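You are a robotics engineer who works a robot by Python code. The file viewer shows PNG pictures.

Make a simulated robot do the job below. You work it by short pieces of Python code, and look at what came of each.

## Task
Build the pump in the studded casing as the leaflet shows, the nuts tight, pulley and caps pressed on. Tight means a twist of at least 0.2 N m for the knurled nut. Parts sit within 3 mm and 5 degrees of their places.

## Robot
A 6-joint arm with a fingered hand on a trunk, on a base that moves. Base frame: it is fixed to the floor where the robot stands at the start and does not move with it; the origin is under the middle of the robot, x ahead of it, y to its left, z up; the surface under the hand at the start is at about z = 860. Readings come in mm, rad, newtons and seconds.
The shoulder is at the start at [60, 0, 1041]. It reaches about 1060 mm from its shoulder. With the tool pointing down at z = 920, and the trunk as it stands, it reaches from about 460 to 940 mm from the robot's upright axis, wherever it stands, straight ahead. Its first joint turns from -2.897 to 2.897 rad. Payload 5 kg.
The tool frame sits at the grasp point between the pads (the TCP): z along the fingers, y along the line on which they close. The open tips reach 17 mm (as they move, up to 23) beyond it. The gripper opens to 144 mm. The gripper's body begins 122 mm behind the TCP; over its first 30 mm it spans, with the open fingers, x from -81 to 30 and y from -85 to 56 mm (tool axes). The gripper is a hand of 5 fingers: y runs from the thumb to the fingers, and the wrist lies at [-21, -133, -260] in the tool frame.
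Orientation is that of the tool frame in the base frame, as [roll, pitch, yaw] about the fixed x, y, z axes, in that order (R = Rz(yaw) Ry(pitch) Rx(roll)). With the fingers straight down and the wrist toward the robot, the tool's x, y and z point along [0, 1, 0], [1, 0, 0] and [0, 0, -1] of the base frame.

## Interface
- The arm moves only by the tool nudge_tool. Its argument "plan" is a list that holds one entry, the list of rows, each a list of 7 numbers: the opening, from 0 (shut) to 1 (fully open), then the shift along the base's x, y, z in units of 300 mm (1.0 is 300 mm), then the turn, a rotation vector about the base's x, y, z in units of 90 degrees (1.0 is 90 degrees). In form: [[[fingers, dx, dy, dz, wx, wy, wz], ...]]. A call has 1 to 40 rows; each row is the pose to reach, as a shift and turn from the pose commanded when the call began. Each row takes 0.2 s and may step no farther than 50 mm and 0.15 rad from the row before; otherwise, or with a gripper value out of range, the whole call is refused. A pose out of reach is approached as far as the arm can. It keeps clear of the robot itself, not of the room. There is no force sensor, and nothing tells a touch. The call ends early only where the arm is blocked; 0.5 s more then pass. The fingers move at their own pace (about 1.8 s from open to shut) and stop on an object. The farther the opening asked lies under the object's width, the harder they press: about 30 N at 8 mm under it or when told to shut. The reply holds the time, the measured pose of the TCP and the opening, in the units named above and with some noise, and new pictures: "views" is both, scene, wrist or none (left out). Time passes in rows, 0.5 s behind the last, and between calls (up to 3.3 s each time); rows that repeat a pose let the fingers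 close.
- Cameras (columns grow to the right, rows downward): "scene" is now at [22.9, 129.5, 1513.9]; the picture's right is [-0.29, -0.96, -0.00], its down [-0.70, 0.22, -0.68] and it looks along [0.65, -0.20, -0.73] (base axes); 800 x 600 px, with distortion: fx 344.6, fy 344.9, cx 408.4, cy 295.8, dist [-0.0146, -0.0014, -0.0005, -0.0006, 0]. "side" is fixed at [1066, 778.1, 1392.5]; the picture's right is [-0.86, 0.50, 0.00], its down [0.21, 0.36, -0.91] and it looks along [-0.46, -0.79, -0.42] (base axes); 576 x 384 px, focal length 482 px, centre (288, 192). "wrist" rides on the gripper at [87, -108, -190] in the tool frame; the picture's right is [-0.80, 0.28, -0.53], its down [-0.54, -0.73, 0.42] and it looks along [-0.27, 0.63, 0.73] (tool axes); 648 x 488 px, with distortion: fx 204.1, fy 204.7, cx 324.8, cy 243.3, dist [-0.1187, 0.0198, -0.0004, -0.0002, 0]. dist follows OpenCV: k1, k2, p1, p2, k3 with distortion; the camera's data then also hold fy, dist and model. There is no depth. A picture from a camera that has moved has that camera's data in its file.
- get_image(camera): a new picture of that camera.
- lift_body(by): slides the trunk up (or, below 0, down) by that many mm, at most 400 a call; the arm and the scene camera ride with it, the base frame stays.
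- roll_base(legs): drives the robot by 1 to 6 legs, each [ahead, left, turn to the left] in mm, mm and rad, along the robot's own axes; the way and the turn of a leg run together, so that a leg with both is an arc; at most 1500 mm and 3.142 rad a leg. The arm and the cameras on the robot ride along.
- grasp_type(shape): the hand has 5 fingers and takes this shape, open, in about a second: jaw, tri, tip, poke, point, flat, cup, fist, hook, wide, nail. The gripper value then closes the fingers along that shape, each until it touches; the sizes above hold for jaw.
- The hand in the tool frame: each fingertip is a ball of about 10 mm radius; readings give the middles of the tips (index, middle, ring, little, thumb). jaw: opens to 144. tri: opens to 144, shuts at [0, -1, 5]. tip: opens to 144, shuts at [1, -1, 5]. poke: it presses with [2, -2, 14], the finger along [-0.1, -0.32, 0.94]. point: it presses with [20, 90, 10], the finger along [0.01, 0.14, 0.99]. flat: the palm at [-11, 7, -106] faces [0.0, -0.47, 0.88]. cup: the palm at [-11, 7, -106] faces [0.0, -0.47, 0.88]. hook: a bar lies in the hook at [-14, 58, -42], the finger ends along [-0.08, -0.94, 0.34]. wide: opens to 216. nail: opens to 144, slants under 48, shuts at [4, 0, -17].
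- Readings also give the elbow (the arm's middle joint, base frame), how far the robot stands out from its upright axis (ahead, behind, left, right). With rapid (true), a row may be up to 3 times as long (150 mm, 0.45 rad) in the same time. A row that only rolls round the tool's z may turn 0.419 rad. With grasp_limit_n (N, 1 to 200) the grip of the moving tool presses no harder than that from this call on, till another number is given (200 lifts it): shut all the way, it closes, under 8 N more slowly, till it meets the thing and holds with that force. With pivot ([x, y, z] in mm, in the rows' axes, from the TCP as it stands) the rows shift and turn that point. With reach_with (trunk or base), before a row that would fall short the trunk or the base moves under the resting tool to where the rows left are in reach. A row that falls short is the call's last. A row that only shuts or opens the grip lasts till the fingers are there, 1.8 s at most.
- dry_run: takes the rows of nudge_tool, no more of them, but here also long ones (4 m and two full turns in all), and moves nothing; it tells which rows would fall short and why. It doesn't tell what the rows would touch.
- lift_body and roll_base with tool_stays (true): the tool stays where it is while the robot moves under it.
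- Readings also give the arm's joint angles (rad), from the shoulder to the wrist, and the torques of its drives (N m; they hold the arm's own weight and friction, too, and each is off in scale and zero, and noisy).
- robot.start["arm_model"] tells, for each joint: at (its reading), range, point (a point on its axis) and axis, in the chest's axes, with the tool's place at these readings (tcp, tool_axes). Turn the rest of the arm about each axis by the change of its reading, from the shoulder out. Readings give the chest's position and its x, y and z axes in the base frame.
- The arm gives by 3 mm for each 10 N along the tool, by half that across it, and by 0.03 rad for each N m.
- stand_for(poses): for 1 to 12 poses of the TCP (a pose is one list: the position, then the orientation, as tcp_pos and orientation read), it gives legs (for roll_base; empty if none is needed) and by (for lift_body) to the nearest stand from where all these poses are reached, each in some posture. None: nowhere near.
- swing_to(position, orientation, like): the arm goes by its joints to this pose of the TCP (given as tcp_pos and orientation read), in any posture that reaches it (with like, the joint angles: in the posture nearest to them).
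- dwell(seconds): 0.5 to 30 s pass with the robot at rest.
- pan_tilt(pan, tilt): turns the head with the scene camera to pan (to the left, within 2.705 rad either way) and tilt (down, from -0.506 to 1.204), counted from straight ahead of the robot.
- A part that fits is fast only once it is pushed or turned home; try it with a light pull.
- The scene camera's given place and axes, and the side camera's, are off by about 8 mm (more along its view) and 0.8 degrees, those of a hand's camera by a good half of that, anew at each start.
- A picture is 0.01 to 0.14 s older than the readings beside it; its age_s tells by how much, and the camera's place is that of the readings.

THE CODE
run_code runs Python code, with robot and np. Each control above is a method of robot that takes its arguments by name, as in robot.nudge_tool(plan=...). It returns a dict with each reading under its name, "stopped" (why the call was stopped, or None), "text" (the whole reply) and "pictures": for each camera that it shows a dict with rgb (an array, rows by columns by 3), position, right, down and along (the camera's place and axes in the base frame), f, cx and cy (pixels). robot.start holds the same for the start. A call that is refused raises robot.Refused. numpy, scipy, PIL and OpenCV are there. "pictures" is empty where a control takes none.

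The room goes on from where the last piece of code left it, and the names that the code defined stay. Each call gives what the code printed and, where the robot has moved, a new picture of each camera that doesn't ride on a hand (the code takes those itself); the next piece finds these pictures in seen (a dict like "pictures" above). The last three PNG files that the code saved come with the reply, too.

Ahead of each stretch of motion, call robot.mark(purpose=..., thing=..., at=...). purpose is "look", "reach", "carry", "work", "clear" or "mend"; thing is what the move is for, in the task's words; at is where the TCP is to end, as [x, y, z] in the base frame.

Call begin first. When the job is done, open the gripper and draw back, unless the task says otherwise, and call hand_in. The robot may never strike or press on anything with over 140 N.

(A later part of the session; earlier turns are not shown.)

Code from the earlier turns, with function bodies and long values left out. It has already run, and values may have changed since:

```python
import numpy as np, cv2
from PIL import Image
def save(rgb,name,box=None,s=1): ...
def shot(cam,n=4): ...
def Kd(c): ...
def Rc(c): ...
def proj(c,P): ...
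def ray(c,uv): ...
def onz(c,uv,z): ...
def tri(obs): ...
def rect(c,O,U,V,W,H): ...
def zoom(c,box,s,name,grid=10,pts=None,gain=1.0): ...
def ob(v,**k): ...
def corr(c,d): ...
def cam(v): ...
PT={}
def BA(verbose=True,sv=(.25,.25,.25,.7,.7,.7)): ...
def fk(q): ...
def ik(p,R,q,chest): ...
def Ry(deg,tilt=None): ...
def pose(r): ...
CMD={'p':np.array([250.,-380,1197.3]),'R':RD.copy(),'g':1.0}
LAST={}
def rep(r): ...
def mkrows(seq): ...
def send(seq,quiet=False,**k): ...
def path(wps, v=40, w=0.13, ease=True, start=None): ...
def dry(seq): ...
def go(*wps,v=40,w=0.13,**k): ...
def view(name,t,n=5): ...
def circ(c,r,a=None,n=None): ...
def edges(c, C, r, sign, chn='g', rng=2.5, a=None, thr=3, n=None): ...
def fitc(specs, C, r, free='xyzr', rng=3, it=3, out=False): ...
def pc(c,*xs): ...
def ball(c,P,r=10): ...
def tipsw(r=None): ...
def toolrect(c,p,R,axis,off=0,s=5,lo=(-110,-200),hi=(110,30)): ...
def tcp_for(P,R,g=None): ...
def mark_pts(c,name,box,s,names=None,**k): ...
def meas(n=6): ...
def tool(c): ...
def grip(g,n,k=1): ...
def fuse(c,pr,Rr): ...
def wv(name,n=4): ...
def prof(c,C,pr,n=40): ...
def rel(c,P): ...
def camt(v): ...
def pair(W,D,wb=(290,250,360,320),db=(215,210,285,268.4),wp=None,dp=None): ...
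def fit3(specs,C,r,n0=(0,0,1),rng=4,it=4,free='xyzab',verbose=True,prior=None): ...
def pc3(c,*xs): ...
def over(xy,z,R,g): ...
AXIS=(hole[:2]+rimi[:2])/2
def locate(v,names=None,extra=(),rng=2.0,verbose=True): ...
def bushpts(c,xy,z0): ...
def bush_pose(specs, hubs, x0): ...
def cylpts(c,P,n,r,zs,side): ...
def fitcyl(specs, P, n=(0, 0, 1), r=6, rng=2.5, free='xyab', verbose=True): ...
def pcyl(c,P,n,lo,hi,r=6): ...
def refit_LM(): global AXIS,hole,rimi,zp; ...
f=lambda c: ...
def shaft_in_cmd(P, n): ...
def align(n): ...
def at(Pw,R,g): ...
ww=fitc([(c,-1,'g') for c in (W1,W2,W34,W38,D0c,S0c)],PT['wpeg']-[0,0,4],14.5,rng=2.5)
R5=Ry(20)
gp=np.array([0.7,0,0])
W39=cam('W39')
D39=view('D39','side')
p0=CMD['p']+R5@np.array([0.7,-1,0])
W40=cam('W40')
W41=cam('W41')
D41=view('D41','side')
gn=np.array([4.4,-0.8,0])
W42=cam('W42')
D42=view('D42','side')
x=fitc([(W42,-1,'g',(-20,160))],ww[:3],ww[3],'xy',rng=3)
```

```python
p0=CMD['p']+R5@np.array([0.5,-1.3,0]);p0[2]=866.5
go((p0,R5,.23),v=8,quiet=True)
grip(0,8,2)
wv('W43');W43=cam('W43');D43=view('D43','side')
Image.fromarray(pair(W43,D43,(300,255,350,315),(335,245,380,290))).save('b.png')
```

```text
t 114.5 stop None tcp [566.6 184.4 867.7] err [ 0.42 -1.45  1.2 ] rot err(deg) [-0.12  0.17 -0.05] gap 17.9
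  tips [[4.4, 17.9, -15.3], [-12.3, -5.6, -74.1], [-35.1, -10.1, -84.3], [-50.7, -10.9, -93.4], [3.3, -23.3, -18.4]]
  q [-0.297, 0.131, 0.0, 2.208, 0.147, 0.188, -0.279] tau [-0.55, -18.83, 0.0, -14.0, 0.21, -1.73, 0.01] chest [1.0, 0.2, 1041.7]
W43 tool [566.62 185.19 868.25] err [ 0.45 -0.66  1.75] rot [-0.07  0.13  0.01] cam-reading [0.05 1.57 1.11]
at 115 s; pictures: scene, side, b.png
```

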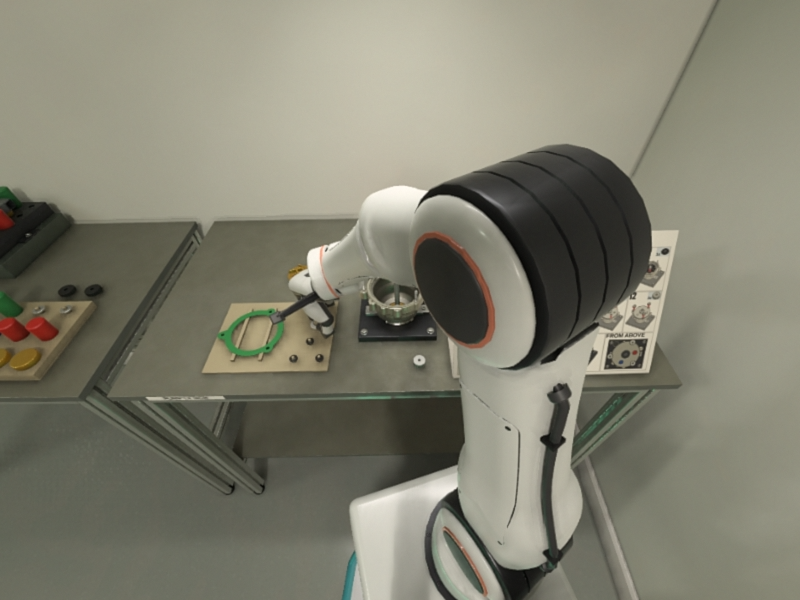

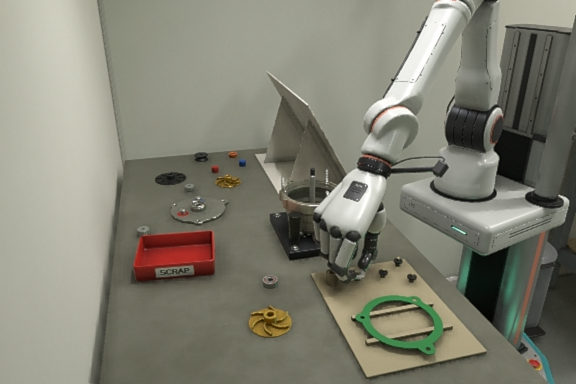

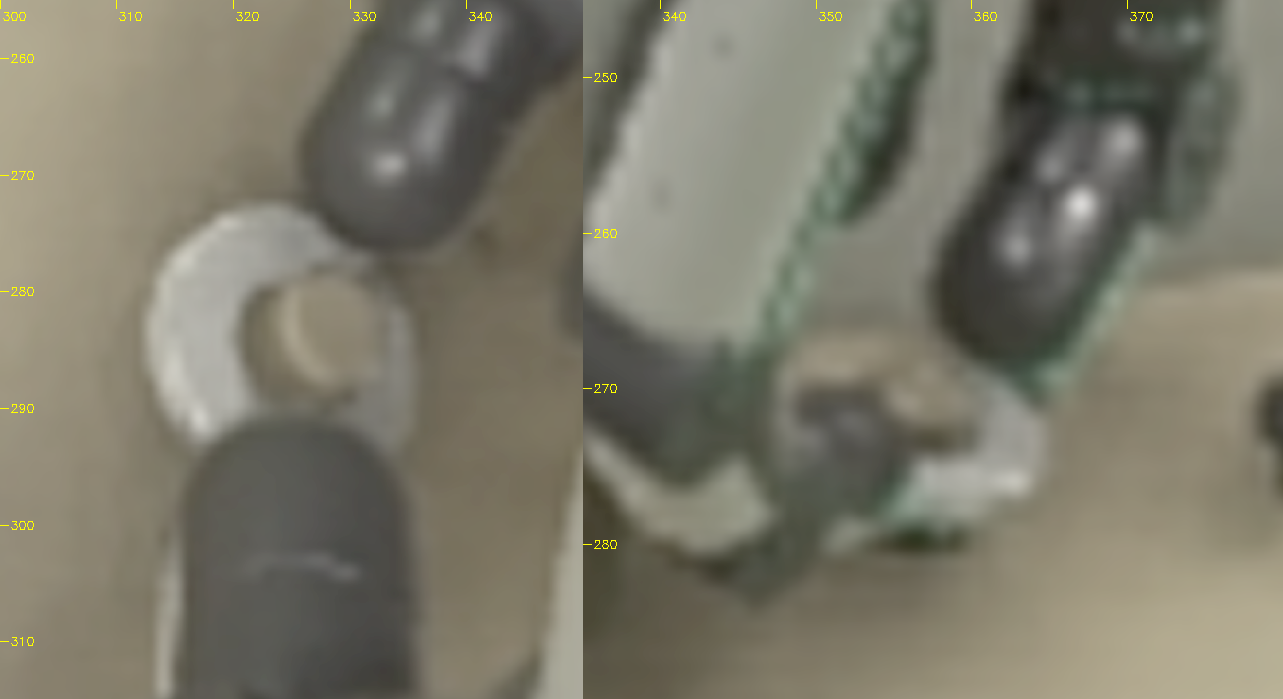

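```python
robot.mark(purpose='carry',thing='white washer',at=[543,-6,975])
send([(p0+[0,0,4],R5,0),(p0+[0,0,10],R5,0),(p0+[0,0,18],R5,0),(p0+[0,0,26],R5,0)])
wv('W44');W44=cam('W44');D44=view('D44','side')
Image.fromarray(pair(W44,D44,(300,255,350,315),(335,235,380,280))).save('a.png')
```

```text
t 115.8 stop None tcp [566.4 187.1 892.1] err [ 0.22  1.25 -0.4 ] rot err(deg) [-0.16  0.28  0.01] gap 17.0
  tips [[3.4, 18.5, -15.4], [-12.0, -3.8, -79.4], [-36.7, -8.4, -87.9], [-52.3, -9.1, -96.6], [2.7, -22.9, -17.0]]
  q [-0.3, 0.086, 0.0, 2.189, 0.063, 0.264, -0.23] tau [-0.42, -18.52, -0.03, -15.64, 0.16, -1.91, 0.05] chest [1.0, 0.2, 1041.6]
W44 tool [566.59 186.34 892.05] err [ 0.41  0.49 -0.45] rot [-0.19  0.2  -0.01] cam-reading [ 0.38 -1.53 -0.09]
at 116 s; pictures: scene, side, a.png
```

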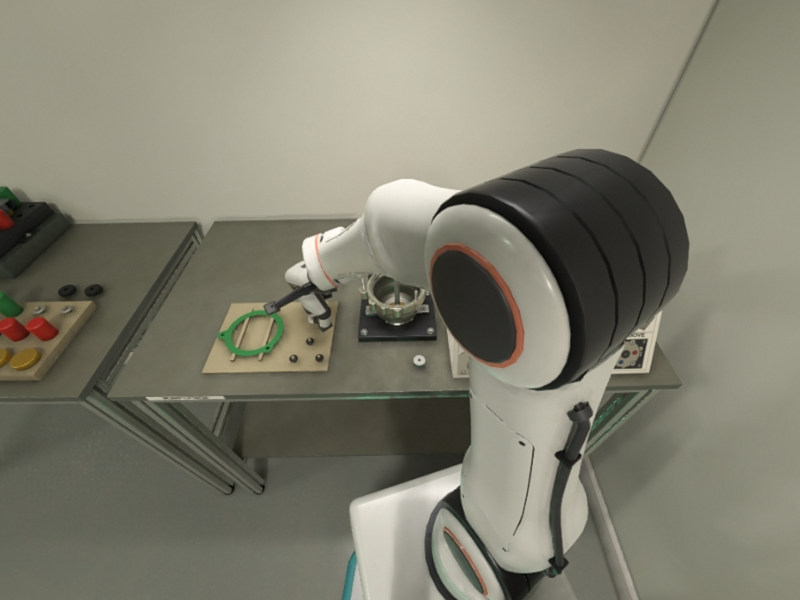

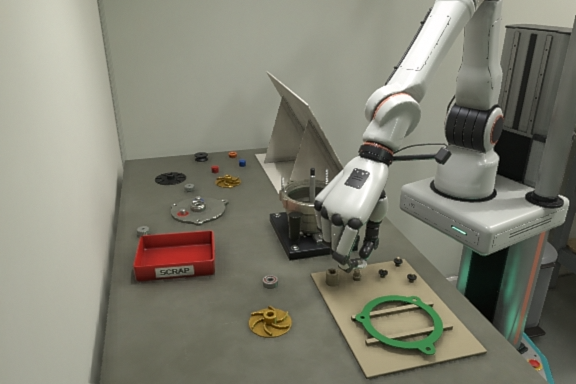

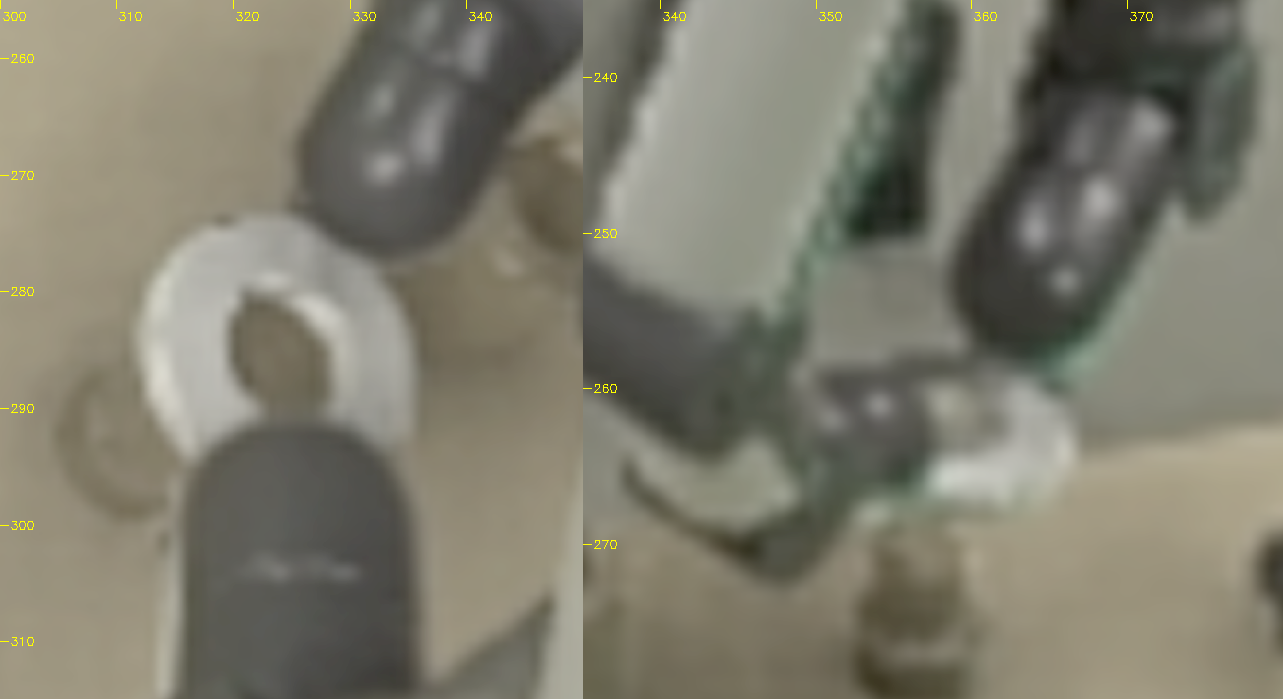

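```python
F=fit3([(W44,-1,'g',(-50,70),8),(W44,-1,'g',(70,170),8),(W44,-1,'g',(230,330),8)],W44['tp']+W44['tR']@[5,-2,-6],14.2,rng=2,free='xyab');print(rel(W44,F[0]),W44['tR'].T@F[2])
gw=rel(W44,F[0])
R6=Ry(-20);TOP=np.array([542.8,-2.2,1018.3])
p=CMD['p']
go((p+[0,-5,70],None,None),(np.r_[555,120,1020],Ry(5),None),(at(TOP+[0,12,16],R6,gw),R6,None),(at(TOP+[0,0,7],R6,gw),R6,None),v=35)
wv('W45');W45=locate('W45',['wFL','wFR','nut1','bear']);D45=view('D45','side',6)
Image.fromarray(pair(W45,D45,(295,260,350,315),(292,145,332,185),np.r_[pc(W45,np.r_[TOP,4.7])],pc(D45,np.r_[TOP,4.7]))).save('b.png')
```

```text
centre [563.13 189.79 898.05] r 14.2 tilt x,y deg [-5.28  6.41] n [30, 25, 13] res 0.1
[ 4.42 -2.1  -6.  ] [ 0.13 -0.05 -0.99]
t 118.7 stop None tcp [ 544.    -8.2 1021.5] err [ 0.74 -1.13  2.2 ] rot err(deg) [-0.12 -0.17 -0.21] gap 16.7
  tips [[3.4, 18.5, -15.4], [-12.3, -2.7, -83.2], [-34.8, -6.1, -92.9], [-53.4, -7.3, -100.5], [2.7, -22.9, -17.0]]
  q [-0.049, -0.237, 0.0, 2.18, -0.6, 0.735, 0.475] tau [-0.09, -12.83, 0.01, -17.85, -0.94, -1.81, 0.04] chest [0.7, -0.2, 1041.7]
W45 tool [ 544.1    -8.02 1021.57] err [ 0.84 -0.95  2.27] rot [-0.07 -0.17 -0.21] cam-reading [0.21 0.36 0.15]
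W45 located by 4 d [-0.66  0.02  0.06  0.16  0.01 -0.7 ] res 0.11 tool [ 544.12   -7.49 1021.17] err [ 0.86 -0.42  1.87]
at 119 s; pictures: scene, side, b.png
```

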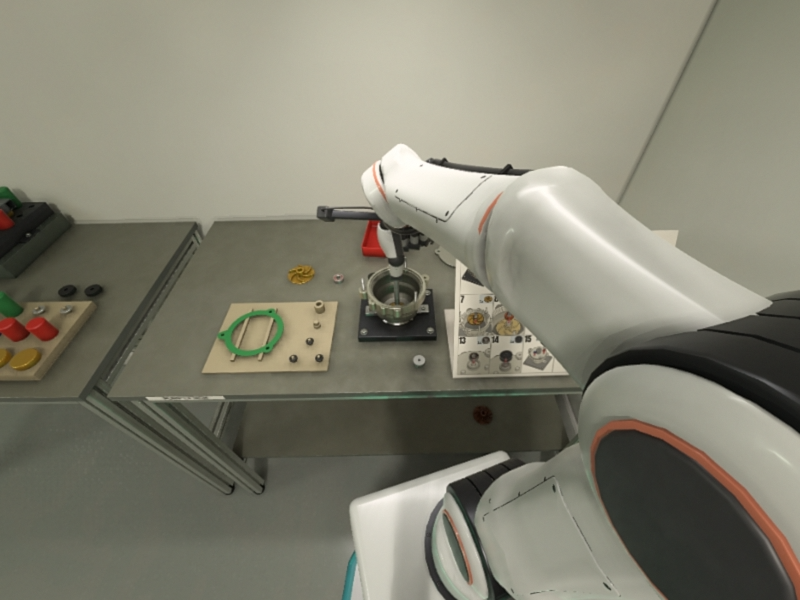

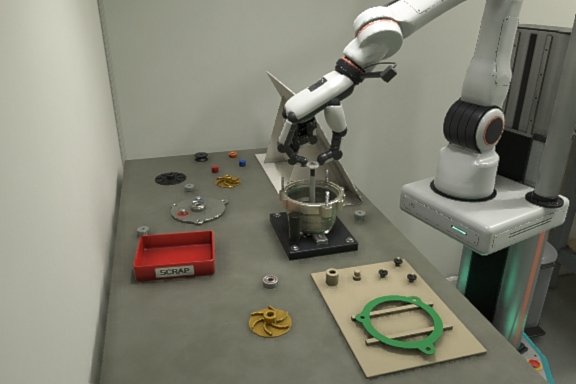

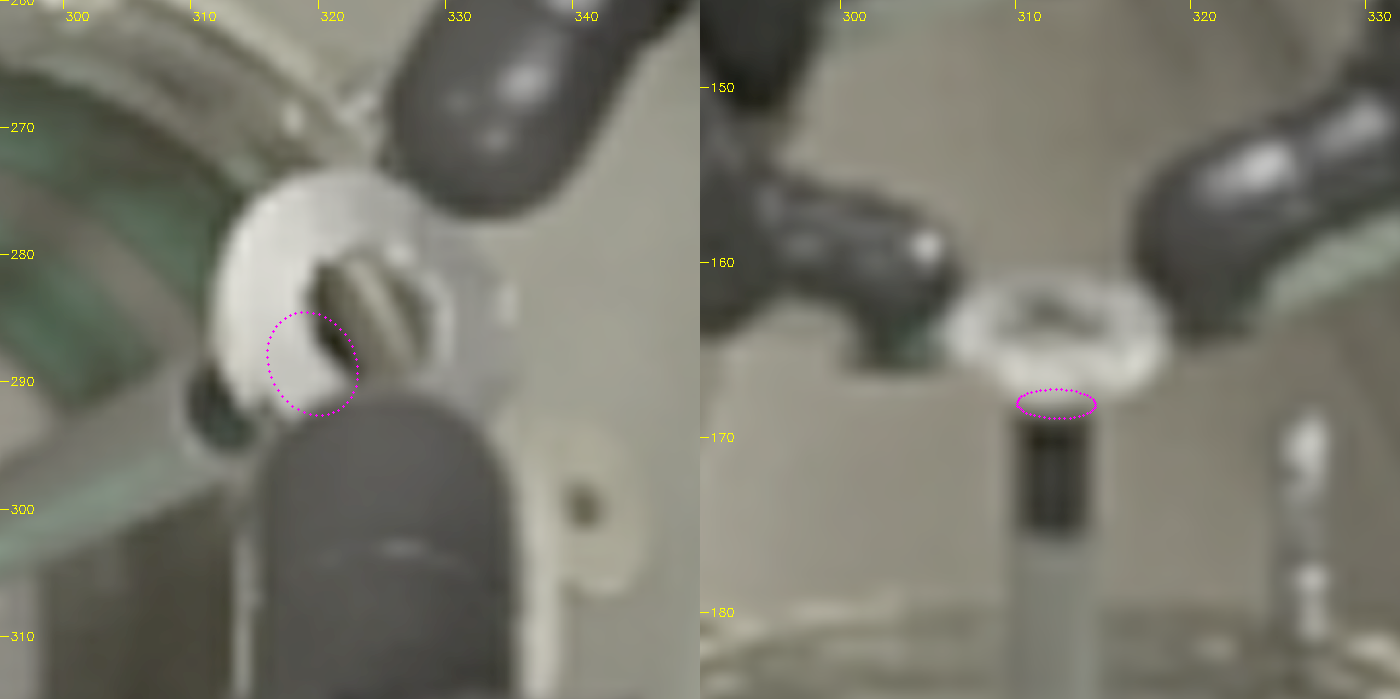

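```python
F=fit3([(W45,-1,'g',(-20,150),8),(D45,-1,'g',(0,360),10)],W45['tp']+W45['tR']@gw,14.2,W45['tR']@[.13,-.05,-.99]*-1*-1*np.sign((W45['tR']@[.13,-.05,-.99])[2]),rng=2)
Pw,e=tri([(W45,(323.6,285.2)),(D45,(312.4,164.2))]);print(Pw,e)
P,n=fitcyl([(W45,905,1000),(D45,945,1003)],np.r_[AXIS,895],rng=2);Tp=P+n*(1018-895);print(Tp)
d=Tp[:2]-(F[0][:2]+Pw[:2])/2;print(d)
p=CMD['p']+np.r_[d,0]
send([(p+[0,0,-3],R6,0),(p+[0,0,-8],R6,0),(p+[0,0,-13],R6,0),(p+[0,0,-19],R6,0)])
wv('W46');W46=cam('W46');D46=view('D46','side',6)
Image.fromarray(pair(W46,D46,(295,260,350,315),(292,150,332,190))).save('a.png')
```

```text
centre [ 543.44   -1.85 1028.07] r 14.2 tilt x,y deg [0.99 9.41] n [40, 88] res 0.2
[ 543.74   -1.44 1027.66] [array([-0.3,  0.2]), array([-0.1, -0.1])]
axis at 895.0 [543.05  -1.76] tilt [-0.23 -0.2 ] r 6.0 [60, 58, 39, 36] res 0.11
[ 542.56   -2.2  1018.  ]
[-1.03 -0.56]
t 119.8 stop None tcp [ 543.5   -8.3 1001.4] err [ 1.26 -0.67  1.1 ] rot err(deg) [-0.19 -0.03 -0.21] gap 16.7
  tips [[3.4, 18.5, -15.4], [-12.3, -2.7, -83.2], [-34.8, -6.1, -92.9], [-53.4, -7.3, -100.5], [2.7, -22.9, -17.0]]
  q [-0.049, -0.222, 0.0, 2.215, -0.616, 0.681, 0.525] tau [-0.19, -13.46, 0.17, -17.2, -0.87, -1.91, 0.04] chest [0.6, -0.2, 1041.7]
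W46 tool [ 542.87   -7.83 1001.26] err [ 0.63 -0.2   0.95] rot [-0.15 -0.04 -0.22] cam-reading [-1.26  0.93 -0.29]
at 120 s; pictures: scene, side, a.png
```

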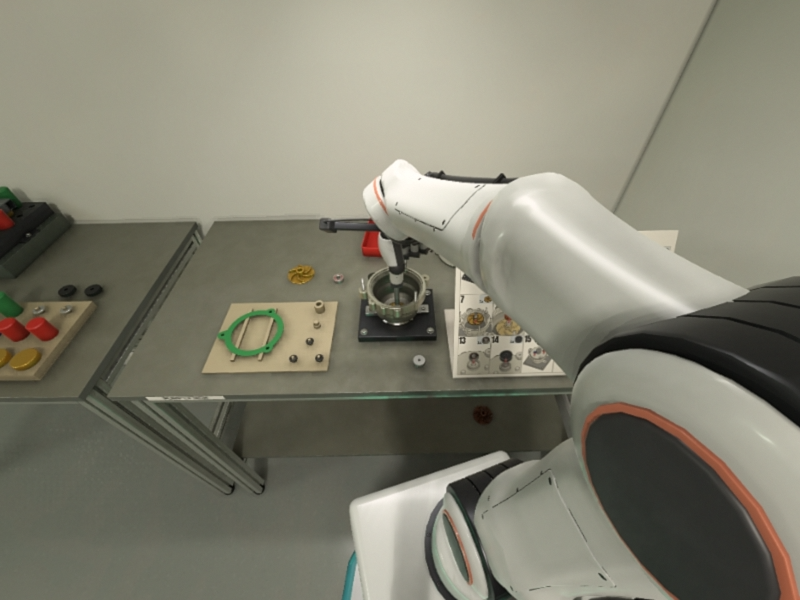

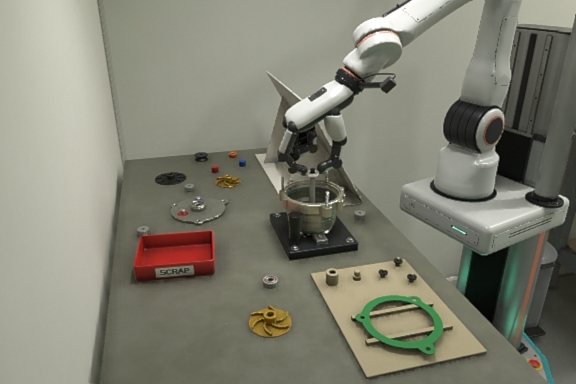

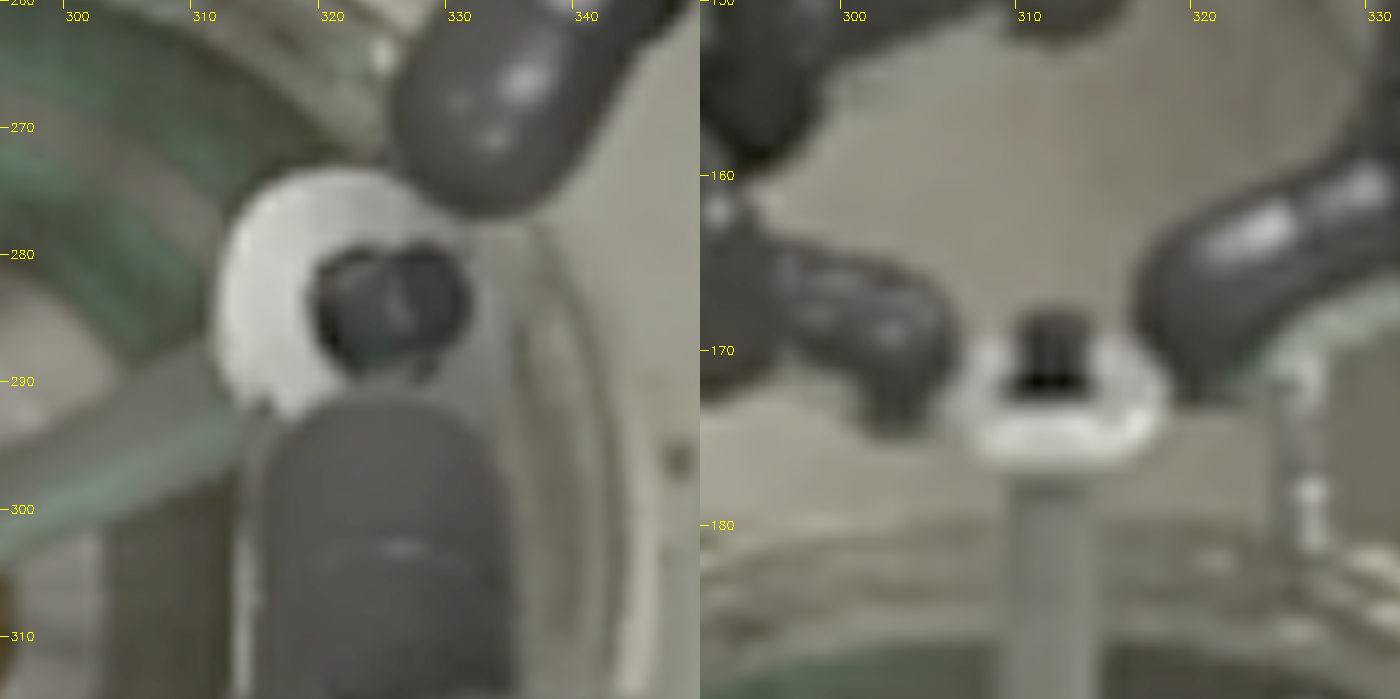

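```python
p=CMD['p']+[-.3,0,0]
send([(p+[0,0,-5],R6,0),(p+[0,0,-12],R6,0),(p+[0,0,-20],R6,0),(p+[0,0,-24],R6,0)],quiet=True)
D47=view('D47','side',3);print(LAST['tcp_pos'],LAST['fingertips'])
robot.mark(purpose='clear',thing='white washer',at=[545,-5,1035])
p=CMD['p'].copy()
send([(p,R6,.22)]*2+path([(p+[0,0,58],R6,.22)],v=25,start=(p,R6,.22)))
wv('W48');W48=locate('W48',['wFL','wFR','nut1','bear']);D48=view('D48','side',6)
Image.fromarray(np.hstack([zoom(W48,(262,270,342,330),700/60,None,gain=1.8,pts=prof(W48,AXIS,[(13.9,897.5)]))[:699],zoom(D47,(292,160,332,200),17.5,None,gain=1.4)[:699]])).save('b.png')
```

```text
[542.9, -8.0, 976.9] [[3.4, 18.5, -15.4], [-12.3, -2.7, -83.2], [-34.8, -6.1, -92.9], [-53.4, -7.3, -100.5], [2.7, -22.9, -17.0]]
t 123.6 stop None tcp [ 542.5   -9.  1036.2] err [ 0.56 -1.37  1.9 ] rot err(deg) [-0.23 -0.13 -0.21] gap 31.5
  tips [[3.1, 25.9, -15.8], [-12.0, -5.6, -68.3], [-35.4, -9.8, -77.9], [-51.0, -11.5, -88.3], [2.7, -27.3, -17.9]]
  q [-0.051, -0.255, 0.0, 2.157, -0.595, 0.778, 0.44] tau [-0.08, -12.79, -0.14, -17.91, -0.75, -1.83, 0.0] chest [0.6, -0.2, 1041.7]
W48 tool [ 541.95   -8.06 1035.67] err [ 0.01 -0.42  1.37] rot [-0.15 -0.1  -0.21] cam-reading [-1.1   1.89 -1.06]
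W48 located by 4 d [-0.08 -0.02 -1.15  3.06  0.12  0.13] res 0.19 tool [ 541.39   -7.45 1036.48] err [-0.55  0.18  2.18]
at 124 s; pictures: scene, side, b.png
```

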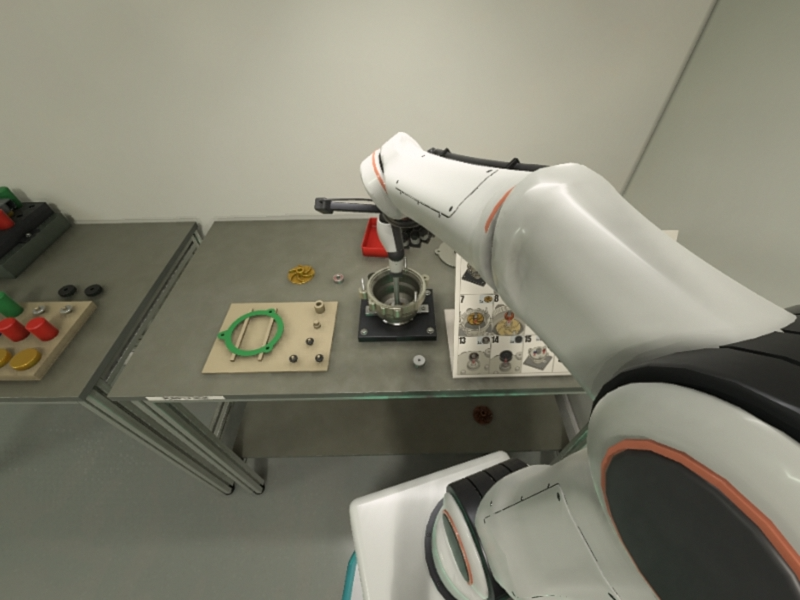

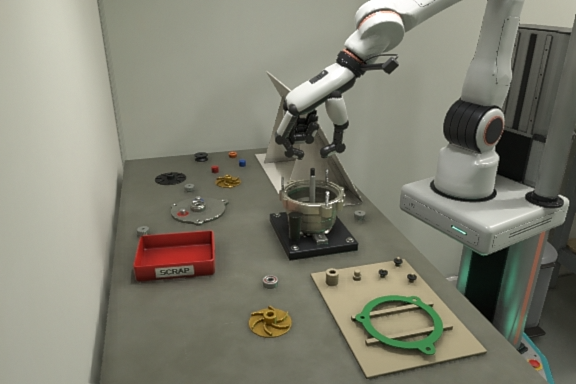

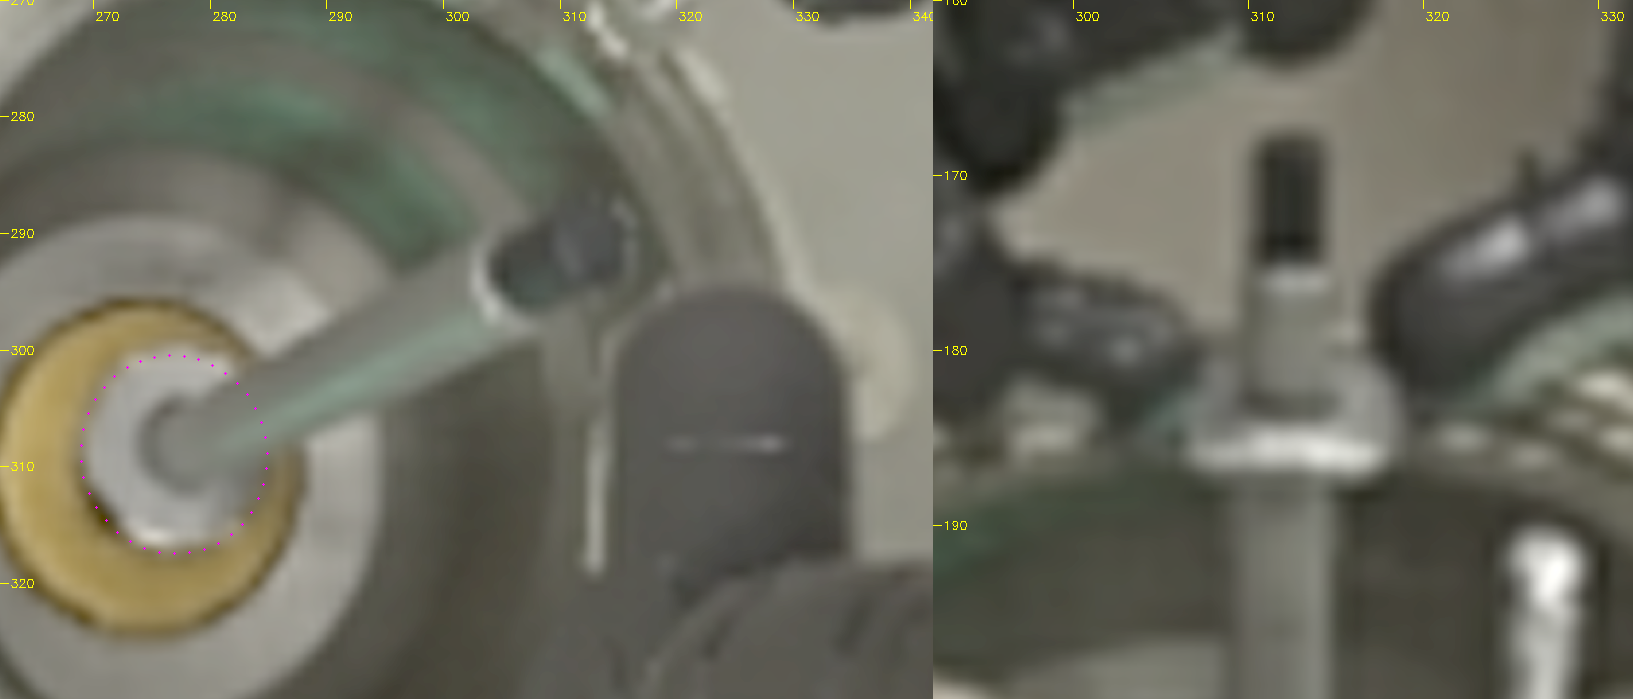

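```python
def topv(c,C,z,half=45,s=8,gain=1.5):
    im=rect(c,np.array([C[0]+half,C[1]+half,z]),np.array([0,-2.*half,0]),np.array([-2.*half,0,0]),int(2*half*s),int(2*half*s))
    return np.ascontiguousarray((255*(im/255.)**(1/gain)).astype(np.uint8))
W1,W2,W3,W7,W34,D0c=[cam(v) for v in ['W1','W2','W3','W7','W34','D0']]
print(PT['imp1'],PT['imp2'])
ib=fitc([(W2,1,'g'),(W1,1,'g'),(D0c,1,'g'),(W34,1,'g')],PT['imp1'],6.5,rng=2)
idisc=fitc([(W2,-1,'y'),(W1,-1,'y'),(D0c,-1,'y'),(W34,-1,'y')],PT['imp1']-[0,0,16],36,rng=2)
Image.fromarray(np.hstack([topv(W2,PT['imp1'],869,s=7),topv(W1,PT['imp2'],869,s=7),topv(W7,PT['imp1'],869,s=7)])).save('a.png')
u=proj(D0c,PT['imp1'])
zoom(D0c,(245,298,295,342),20,'b.png',grid=5,gain=1.3,pts=prof(D0c,PT['imp1'],[(36,863),(11.5,878),(11.5,868),(35,869)],36));
zoom(W7,(0,330,130,470),8,'c.png',gain=1.2);
```

```text
[763.98 211.14 877.52] [ 579.66 -366.76  877.98]
circle [763.97 211.11 876.84   6.17] n [90, 90, 90, 90] res 0.1
circle [764.41 211.26 860.45  36.01] n [87, 90, 86, 88] res 0.2
at 124 s; pictures: a.png, b.png, c.png
```

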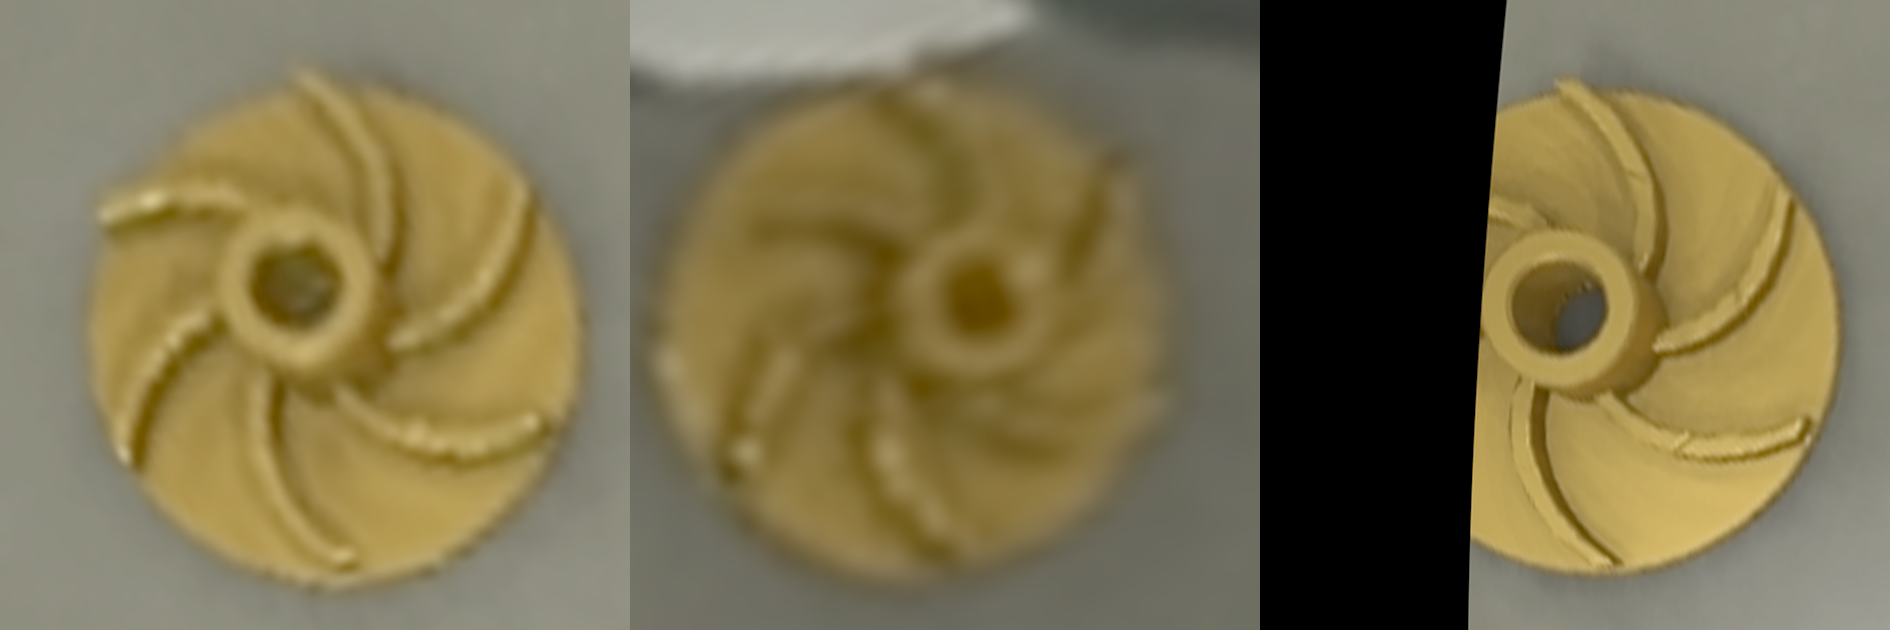

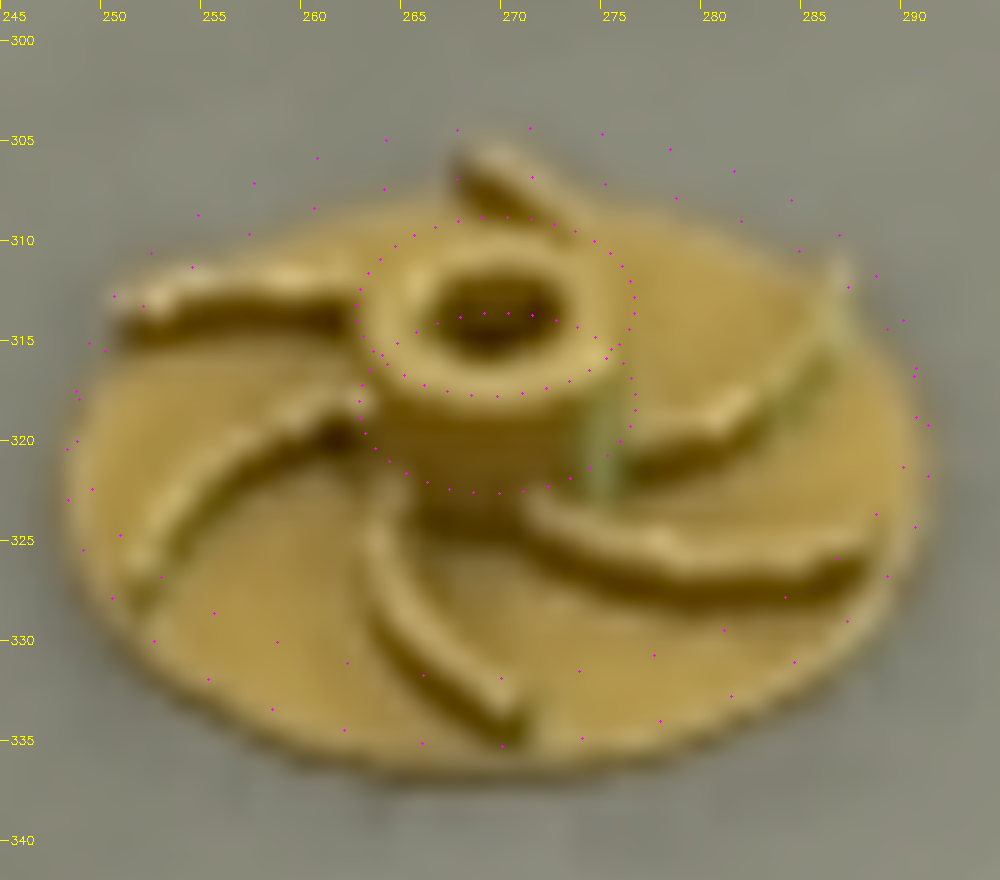

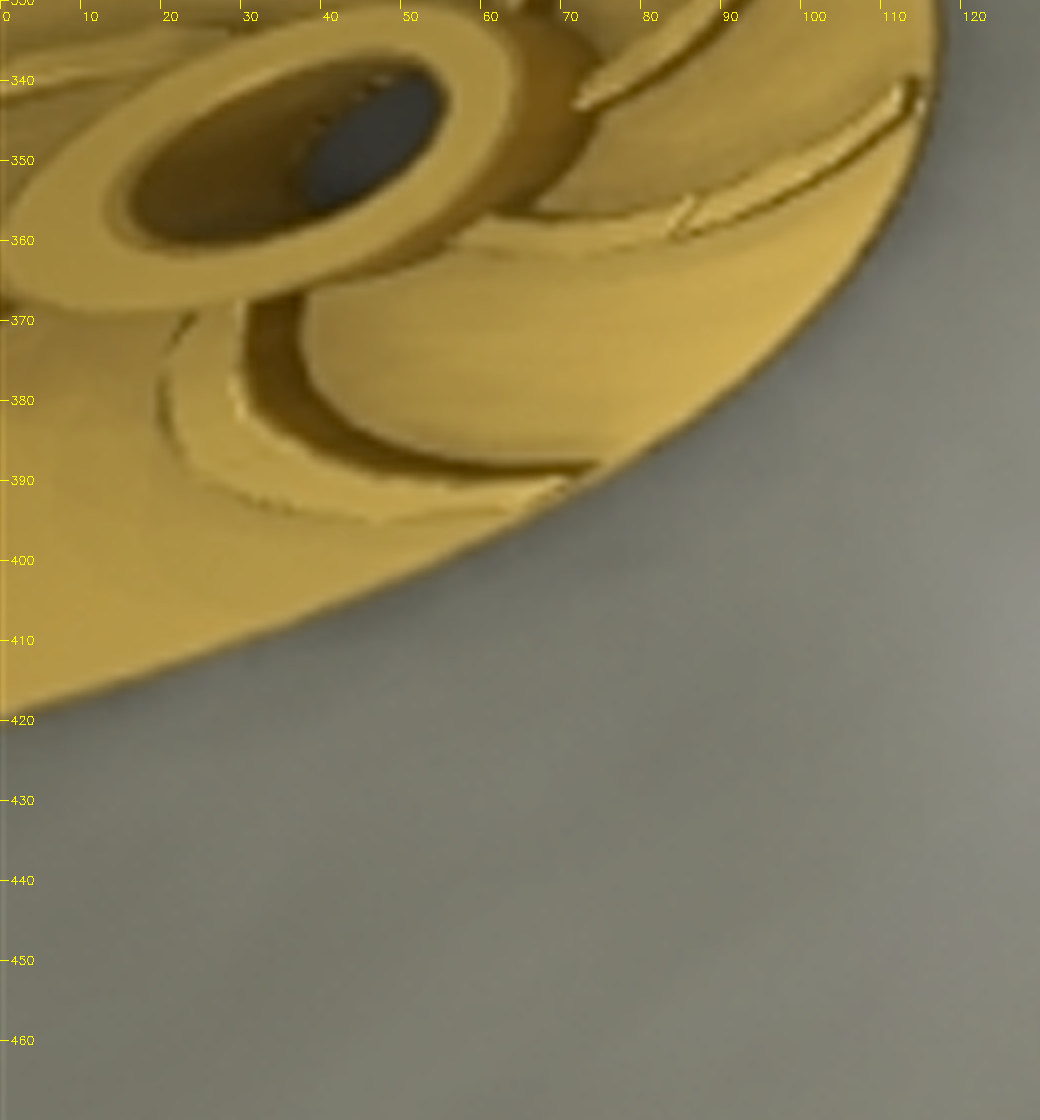

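```python
gn=np.array([4.5,-1.2,0]);I1=(ib[:2]+idisc[:2])/2
robot.mark(purpose='reach',thing='impeller',at=list(over(I1,868.3,R6,gn)))
go(((610,55,1030),None,None),(over(I1-[15,15],935,R6,gn),None,.2),(over(I1,880,R6,gn),None,.2),v=42)
wv('W49');W49=cam('W49');D49=view('D49','side')
x=fitc([(W49,-1,'y',(0,200))],idisc[:3],36,'xy',rng=3);print(rel(W49,x))
x2=fitc([(W49,1,'g')],np.r_[x[:2],877],6.3,'xy',rng=2);print(rel(W49,x2))
Image.fromarray(pair(W49,D49,(275,245,360,330),(230,270,310,345),pc(W49,x,x2))).save('a.png')
```

```text
t 126.8 stop None tcp [764.  207.4 882.1] err [0.22 0.86 2.1 ] rot err(deg) [-0.23 -0.13 -0.21] gap 27.9
  tips [[3.2, 25.0, -14.7], [-12.6, -5.2, -66.6], [-36.2, -9.8, -78.8], [-52.6, -11.4, -87.0], [3.4, -26.3, -16.6]]
  q [-0.386, 0.618, 0.0, 1.456, -0.906, 0.796, 0.998] tau [-0.03, -31.28, -0.07, -16.2, -1.46, -1.28, 0.06] chest [2.1, 1.1, 1040.4]
W49 tool [763.98 207.25 881.92] err [0.2  0.71 1.92] rot [-0.19 -0.13 -0.24] cam-reading [-0.05 -0.3  -0.36]
circle [762.97 211.33 860.45  36.  ] n [44] res 0.2
[ 3.52 -2.43 21.45]
circle [763.07 211.3  877.     6.3 ] n [66] res 0.13
[ 3.5  -2.27  4.9 ]
at 127 s; pictures: scene, side, a.png
```

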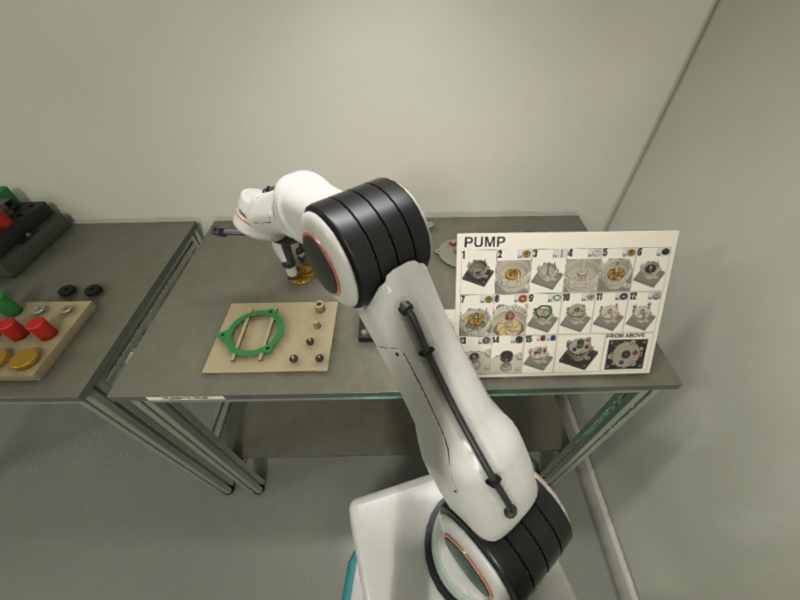

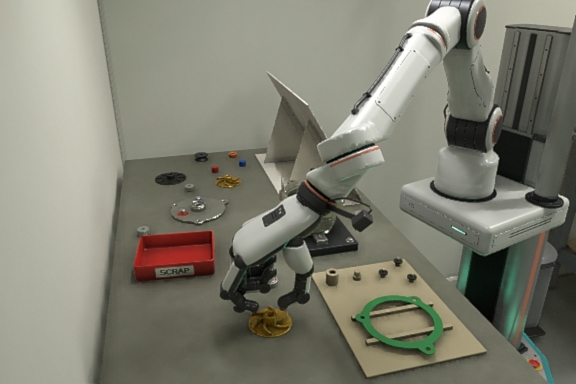

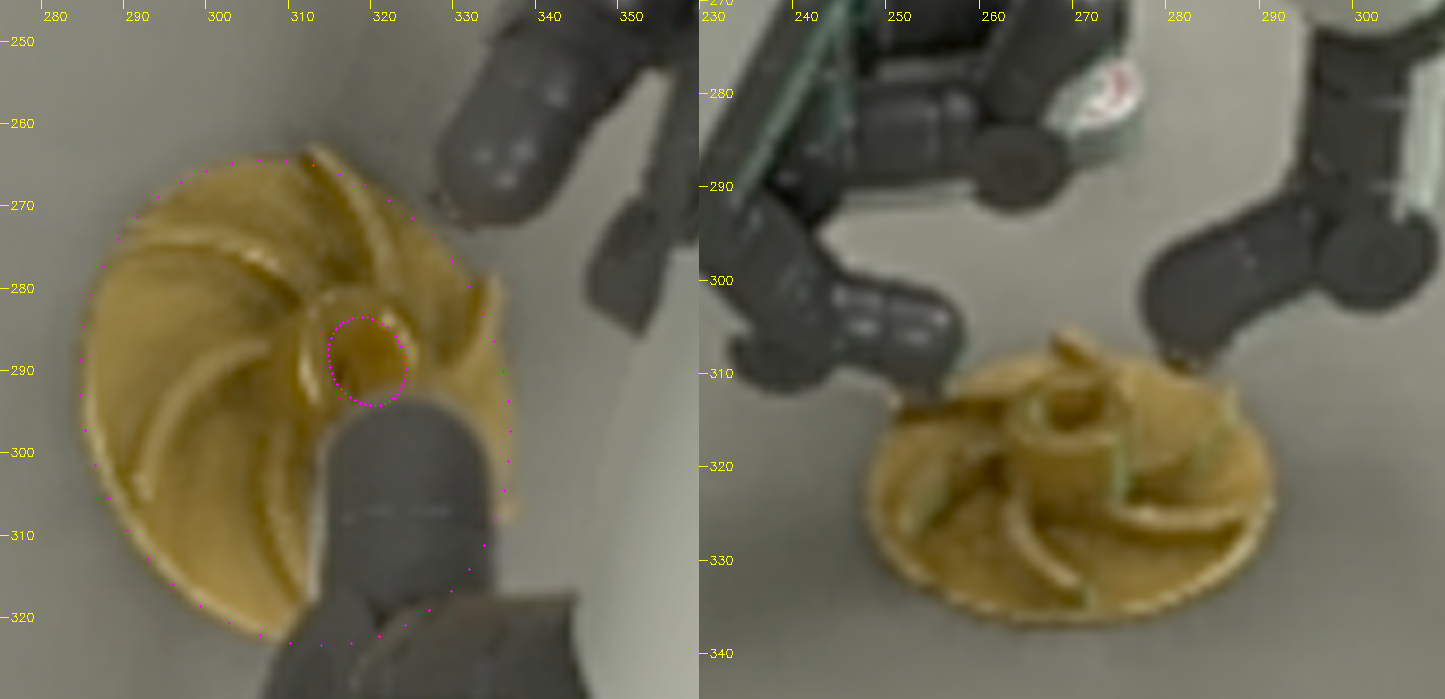

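```python
p0=CMD['p']+R6@np.array([-.9,-.8,0]);p0[2]=866.7
go((p0,R6,.19),v=8,quiet=True)
grip(0,8,2)
wv('W50');W50=cam('W50');D50=view('D50','side')
robot.mark(purpose='carry',thing='impeller',at=[543,-7,975])
send([(p0+[0,0,4],R6,0),(p0+[0,0,10],R6,0),(p0+[0,0,18],R6,0)])
wv('W51');W51=cam('W51');D51=view('D51','side')
Image.fromarray(np.vstack([pair(W50,D50,(285,250,360,325),(235,280,305,342)),pair(W51,D51,(285,250,360,325),(235,280,305,342))])).save('b.png')
```

```text
t 129.6 stop None tcp [763.1 205.2 869.7] err [ 0.38 -0.77  3.  ] rot err(deg) [ 0.   -0.16 -0.33] gap 11.6
  tips [[4.6, 14.1, -16.0], [-11.6, -4.7, -77.0], [-34.9, -8.9, -87.0], [-52.5, -10.4, -94.7], [2.9, -21.4, -18.0]]
  q [-0.386, 0.63, 0.0, 1.47, -0.922, 0.771, 1.035] tau [-1.47, -29.38, -0.05, -15.17, -1.16, -0.96, -0.02] chest [2.0, 1.0, 1040.5]
W50 tool [763.05 205.45 868.91] err [ 0.33 -0.52  2.21] rot [-0.04 -0.14 -0.33] cam-reading [-0.11  0.5  -1.59]
t 130.7 stop None tcp [763.2 203.6 885. ] err [ 0.48 -2.37  0.3 ] rot err(deg) [-0.05 -0.14 -0.1 ] gap 8.6
  tips [[4.5, 11.1, -16.9], [-11.6, -3.5, -77.1], [-35.1, -8.5, -88.2], [-52.0, -9.5, -96.5], [3.8, -15.8, -19.2]]
  q [-0.384, 0.611, 0.0, 1.459, -0.902, 0.798, 0.991] tau [-0.79, -31.66, 0.0, -16.73, -1.22, -1.03, -0.08] chest [2.1, 1.1, 1040.5]
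W51 tool [763.75 204.74 885.32] err [ 1.04 -1.23  0.62] rot [-0.02 -0.17 -0.14] cam-reading [1.11 2.28 0.65]
at 131 s; pictures: scene, side, b.png
```

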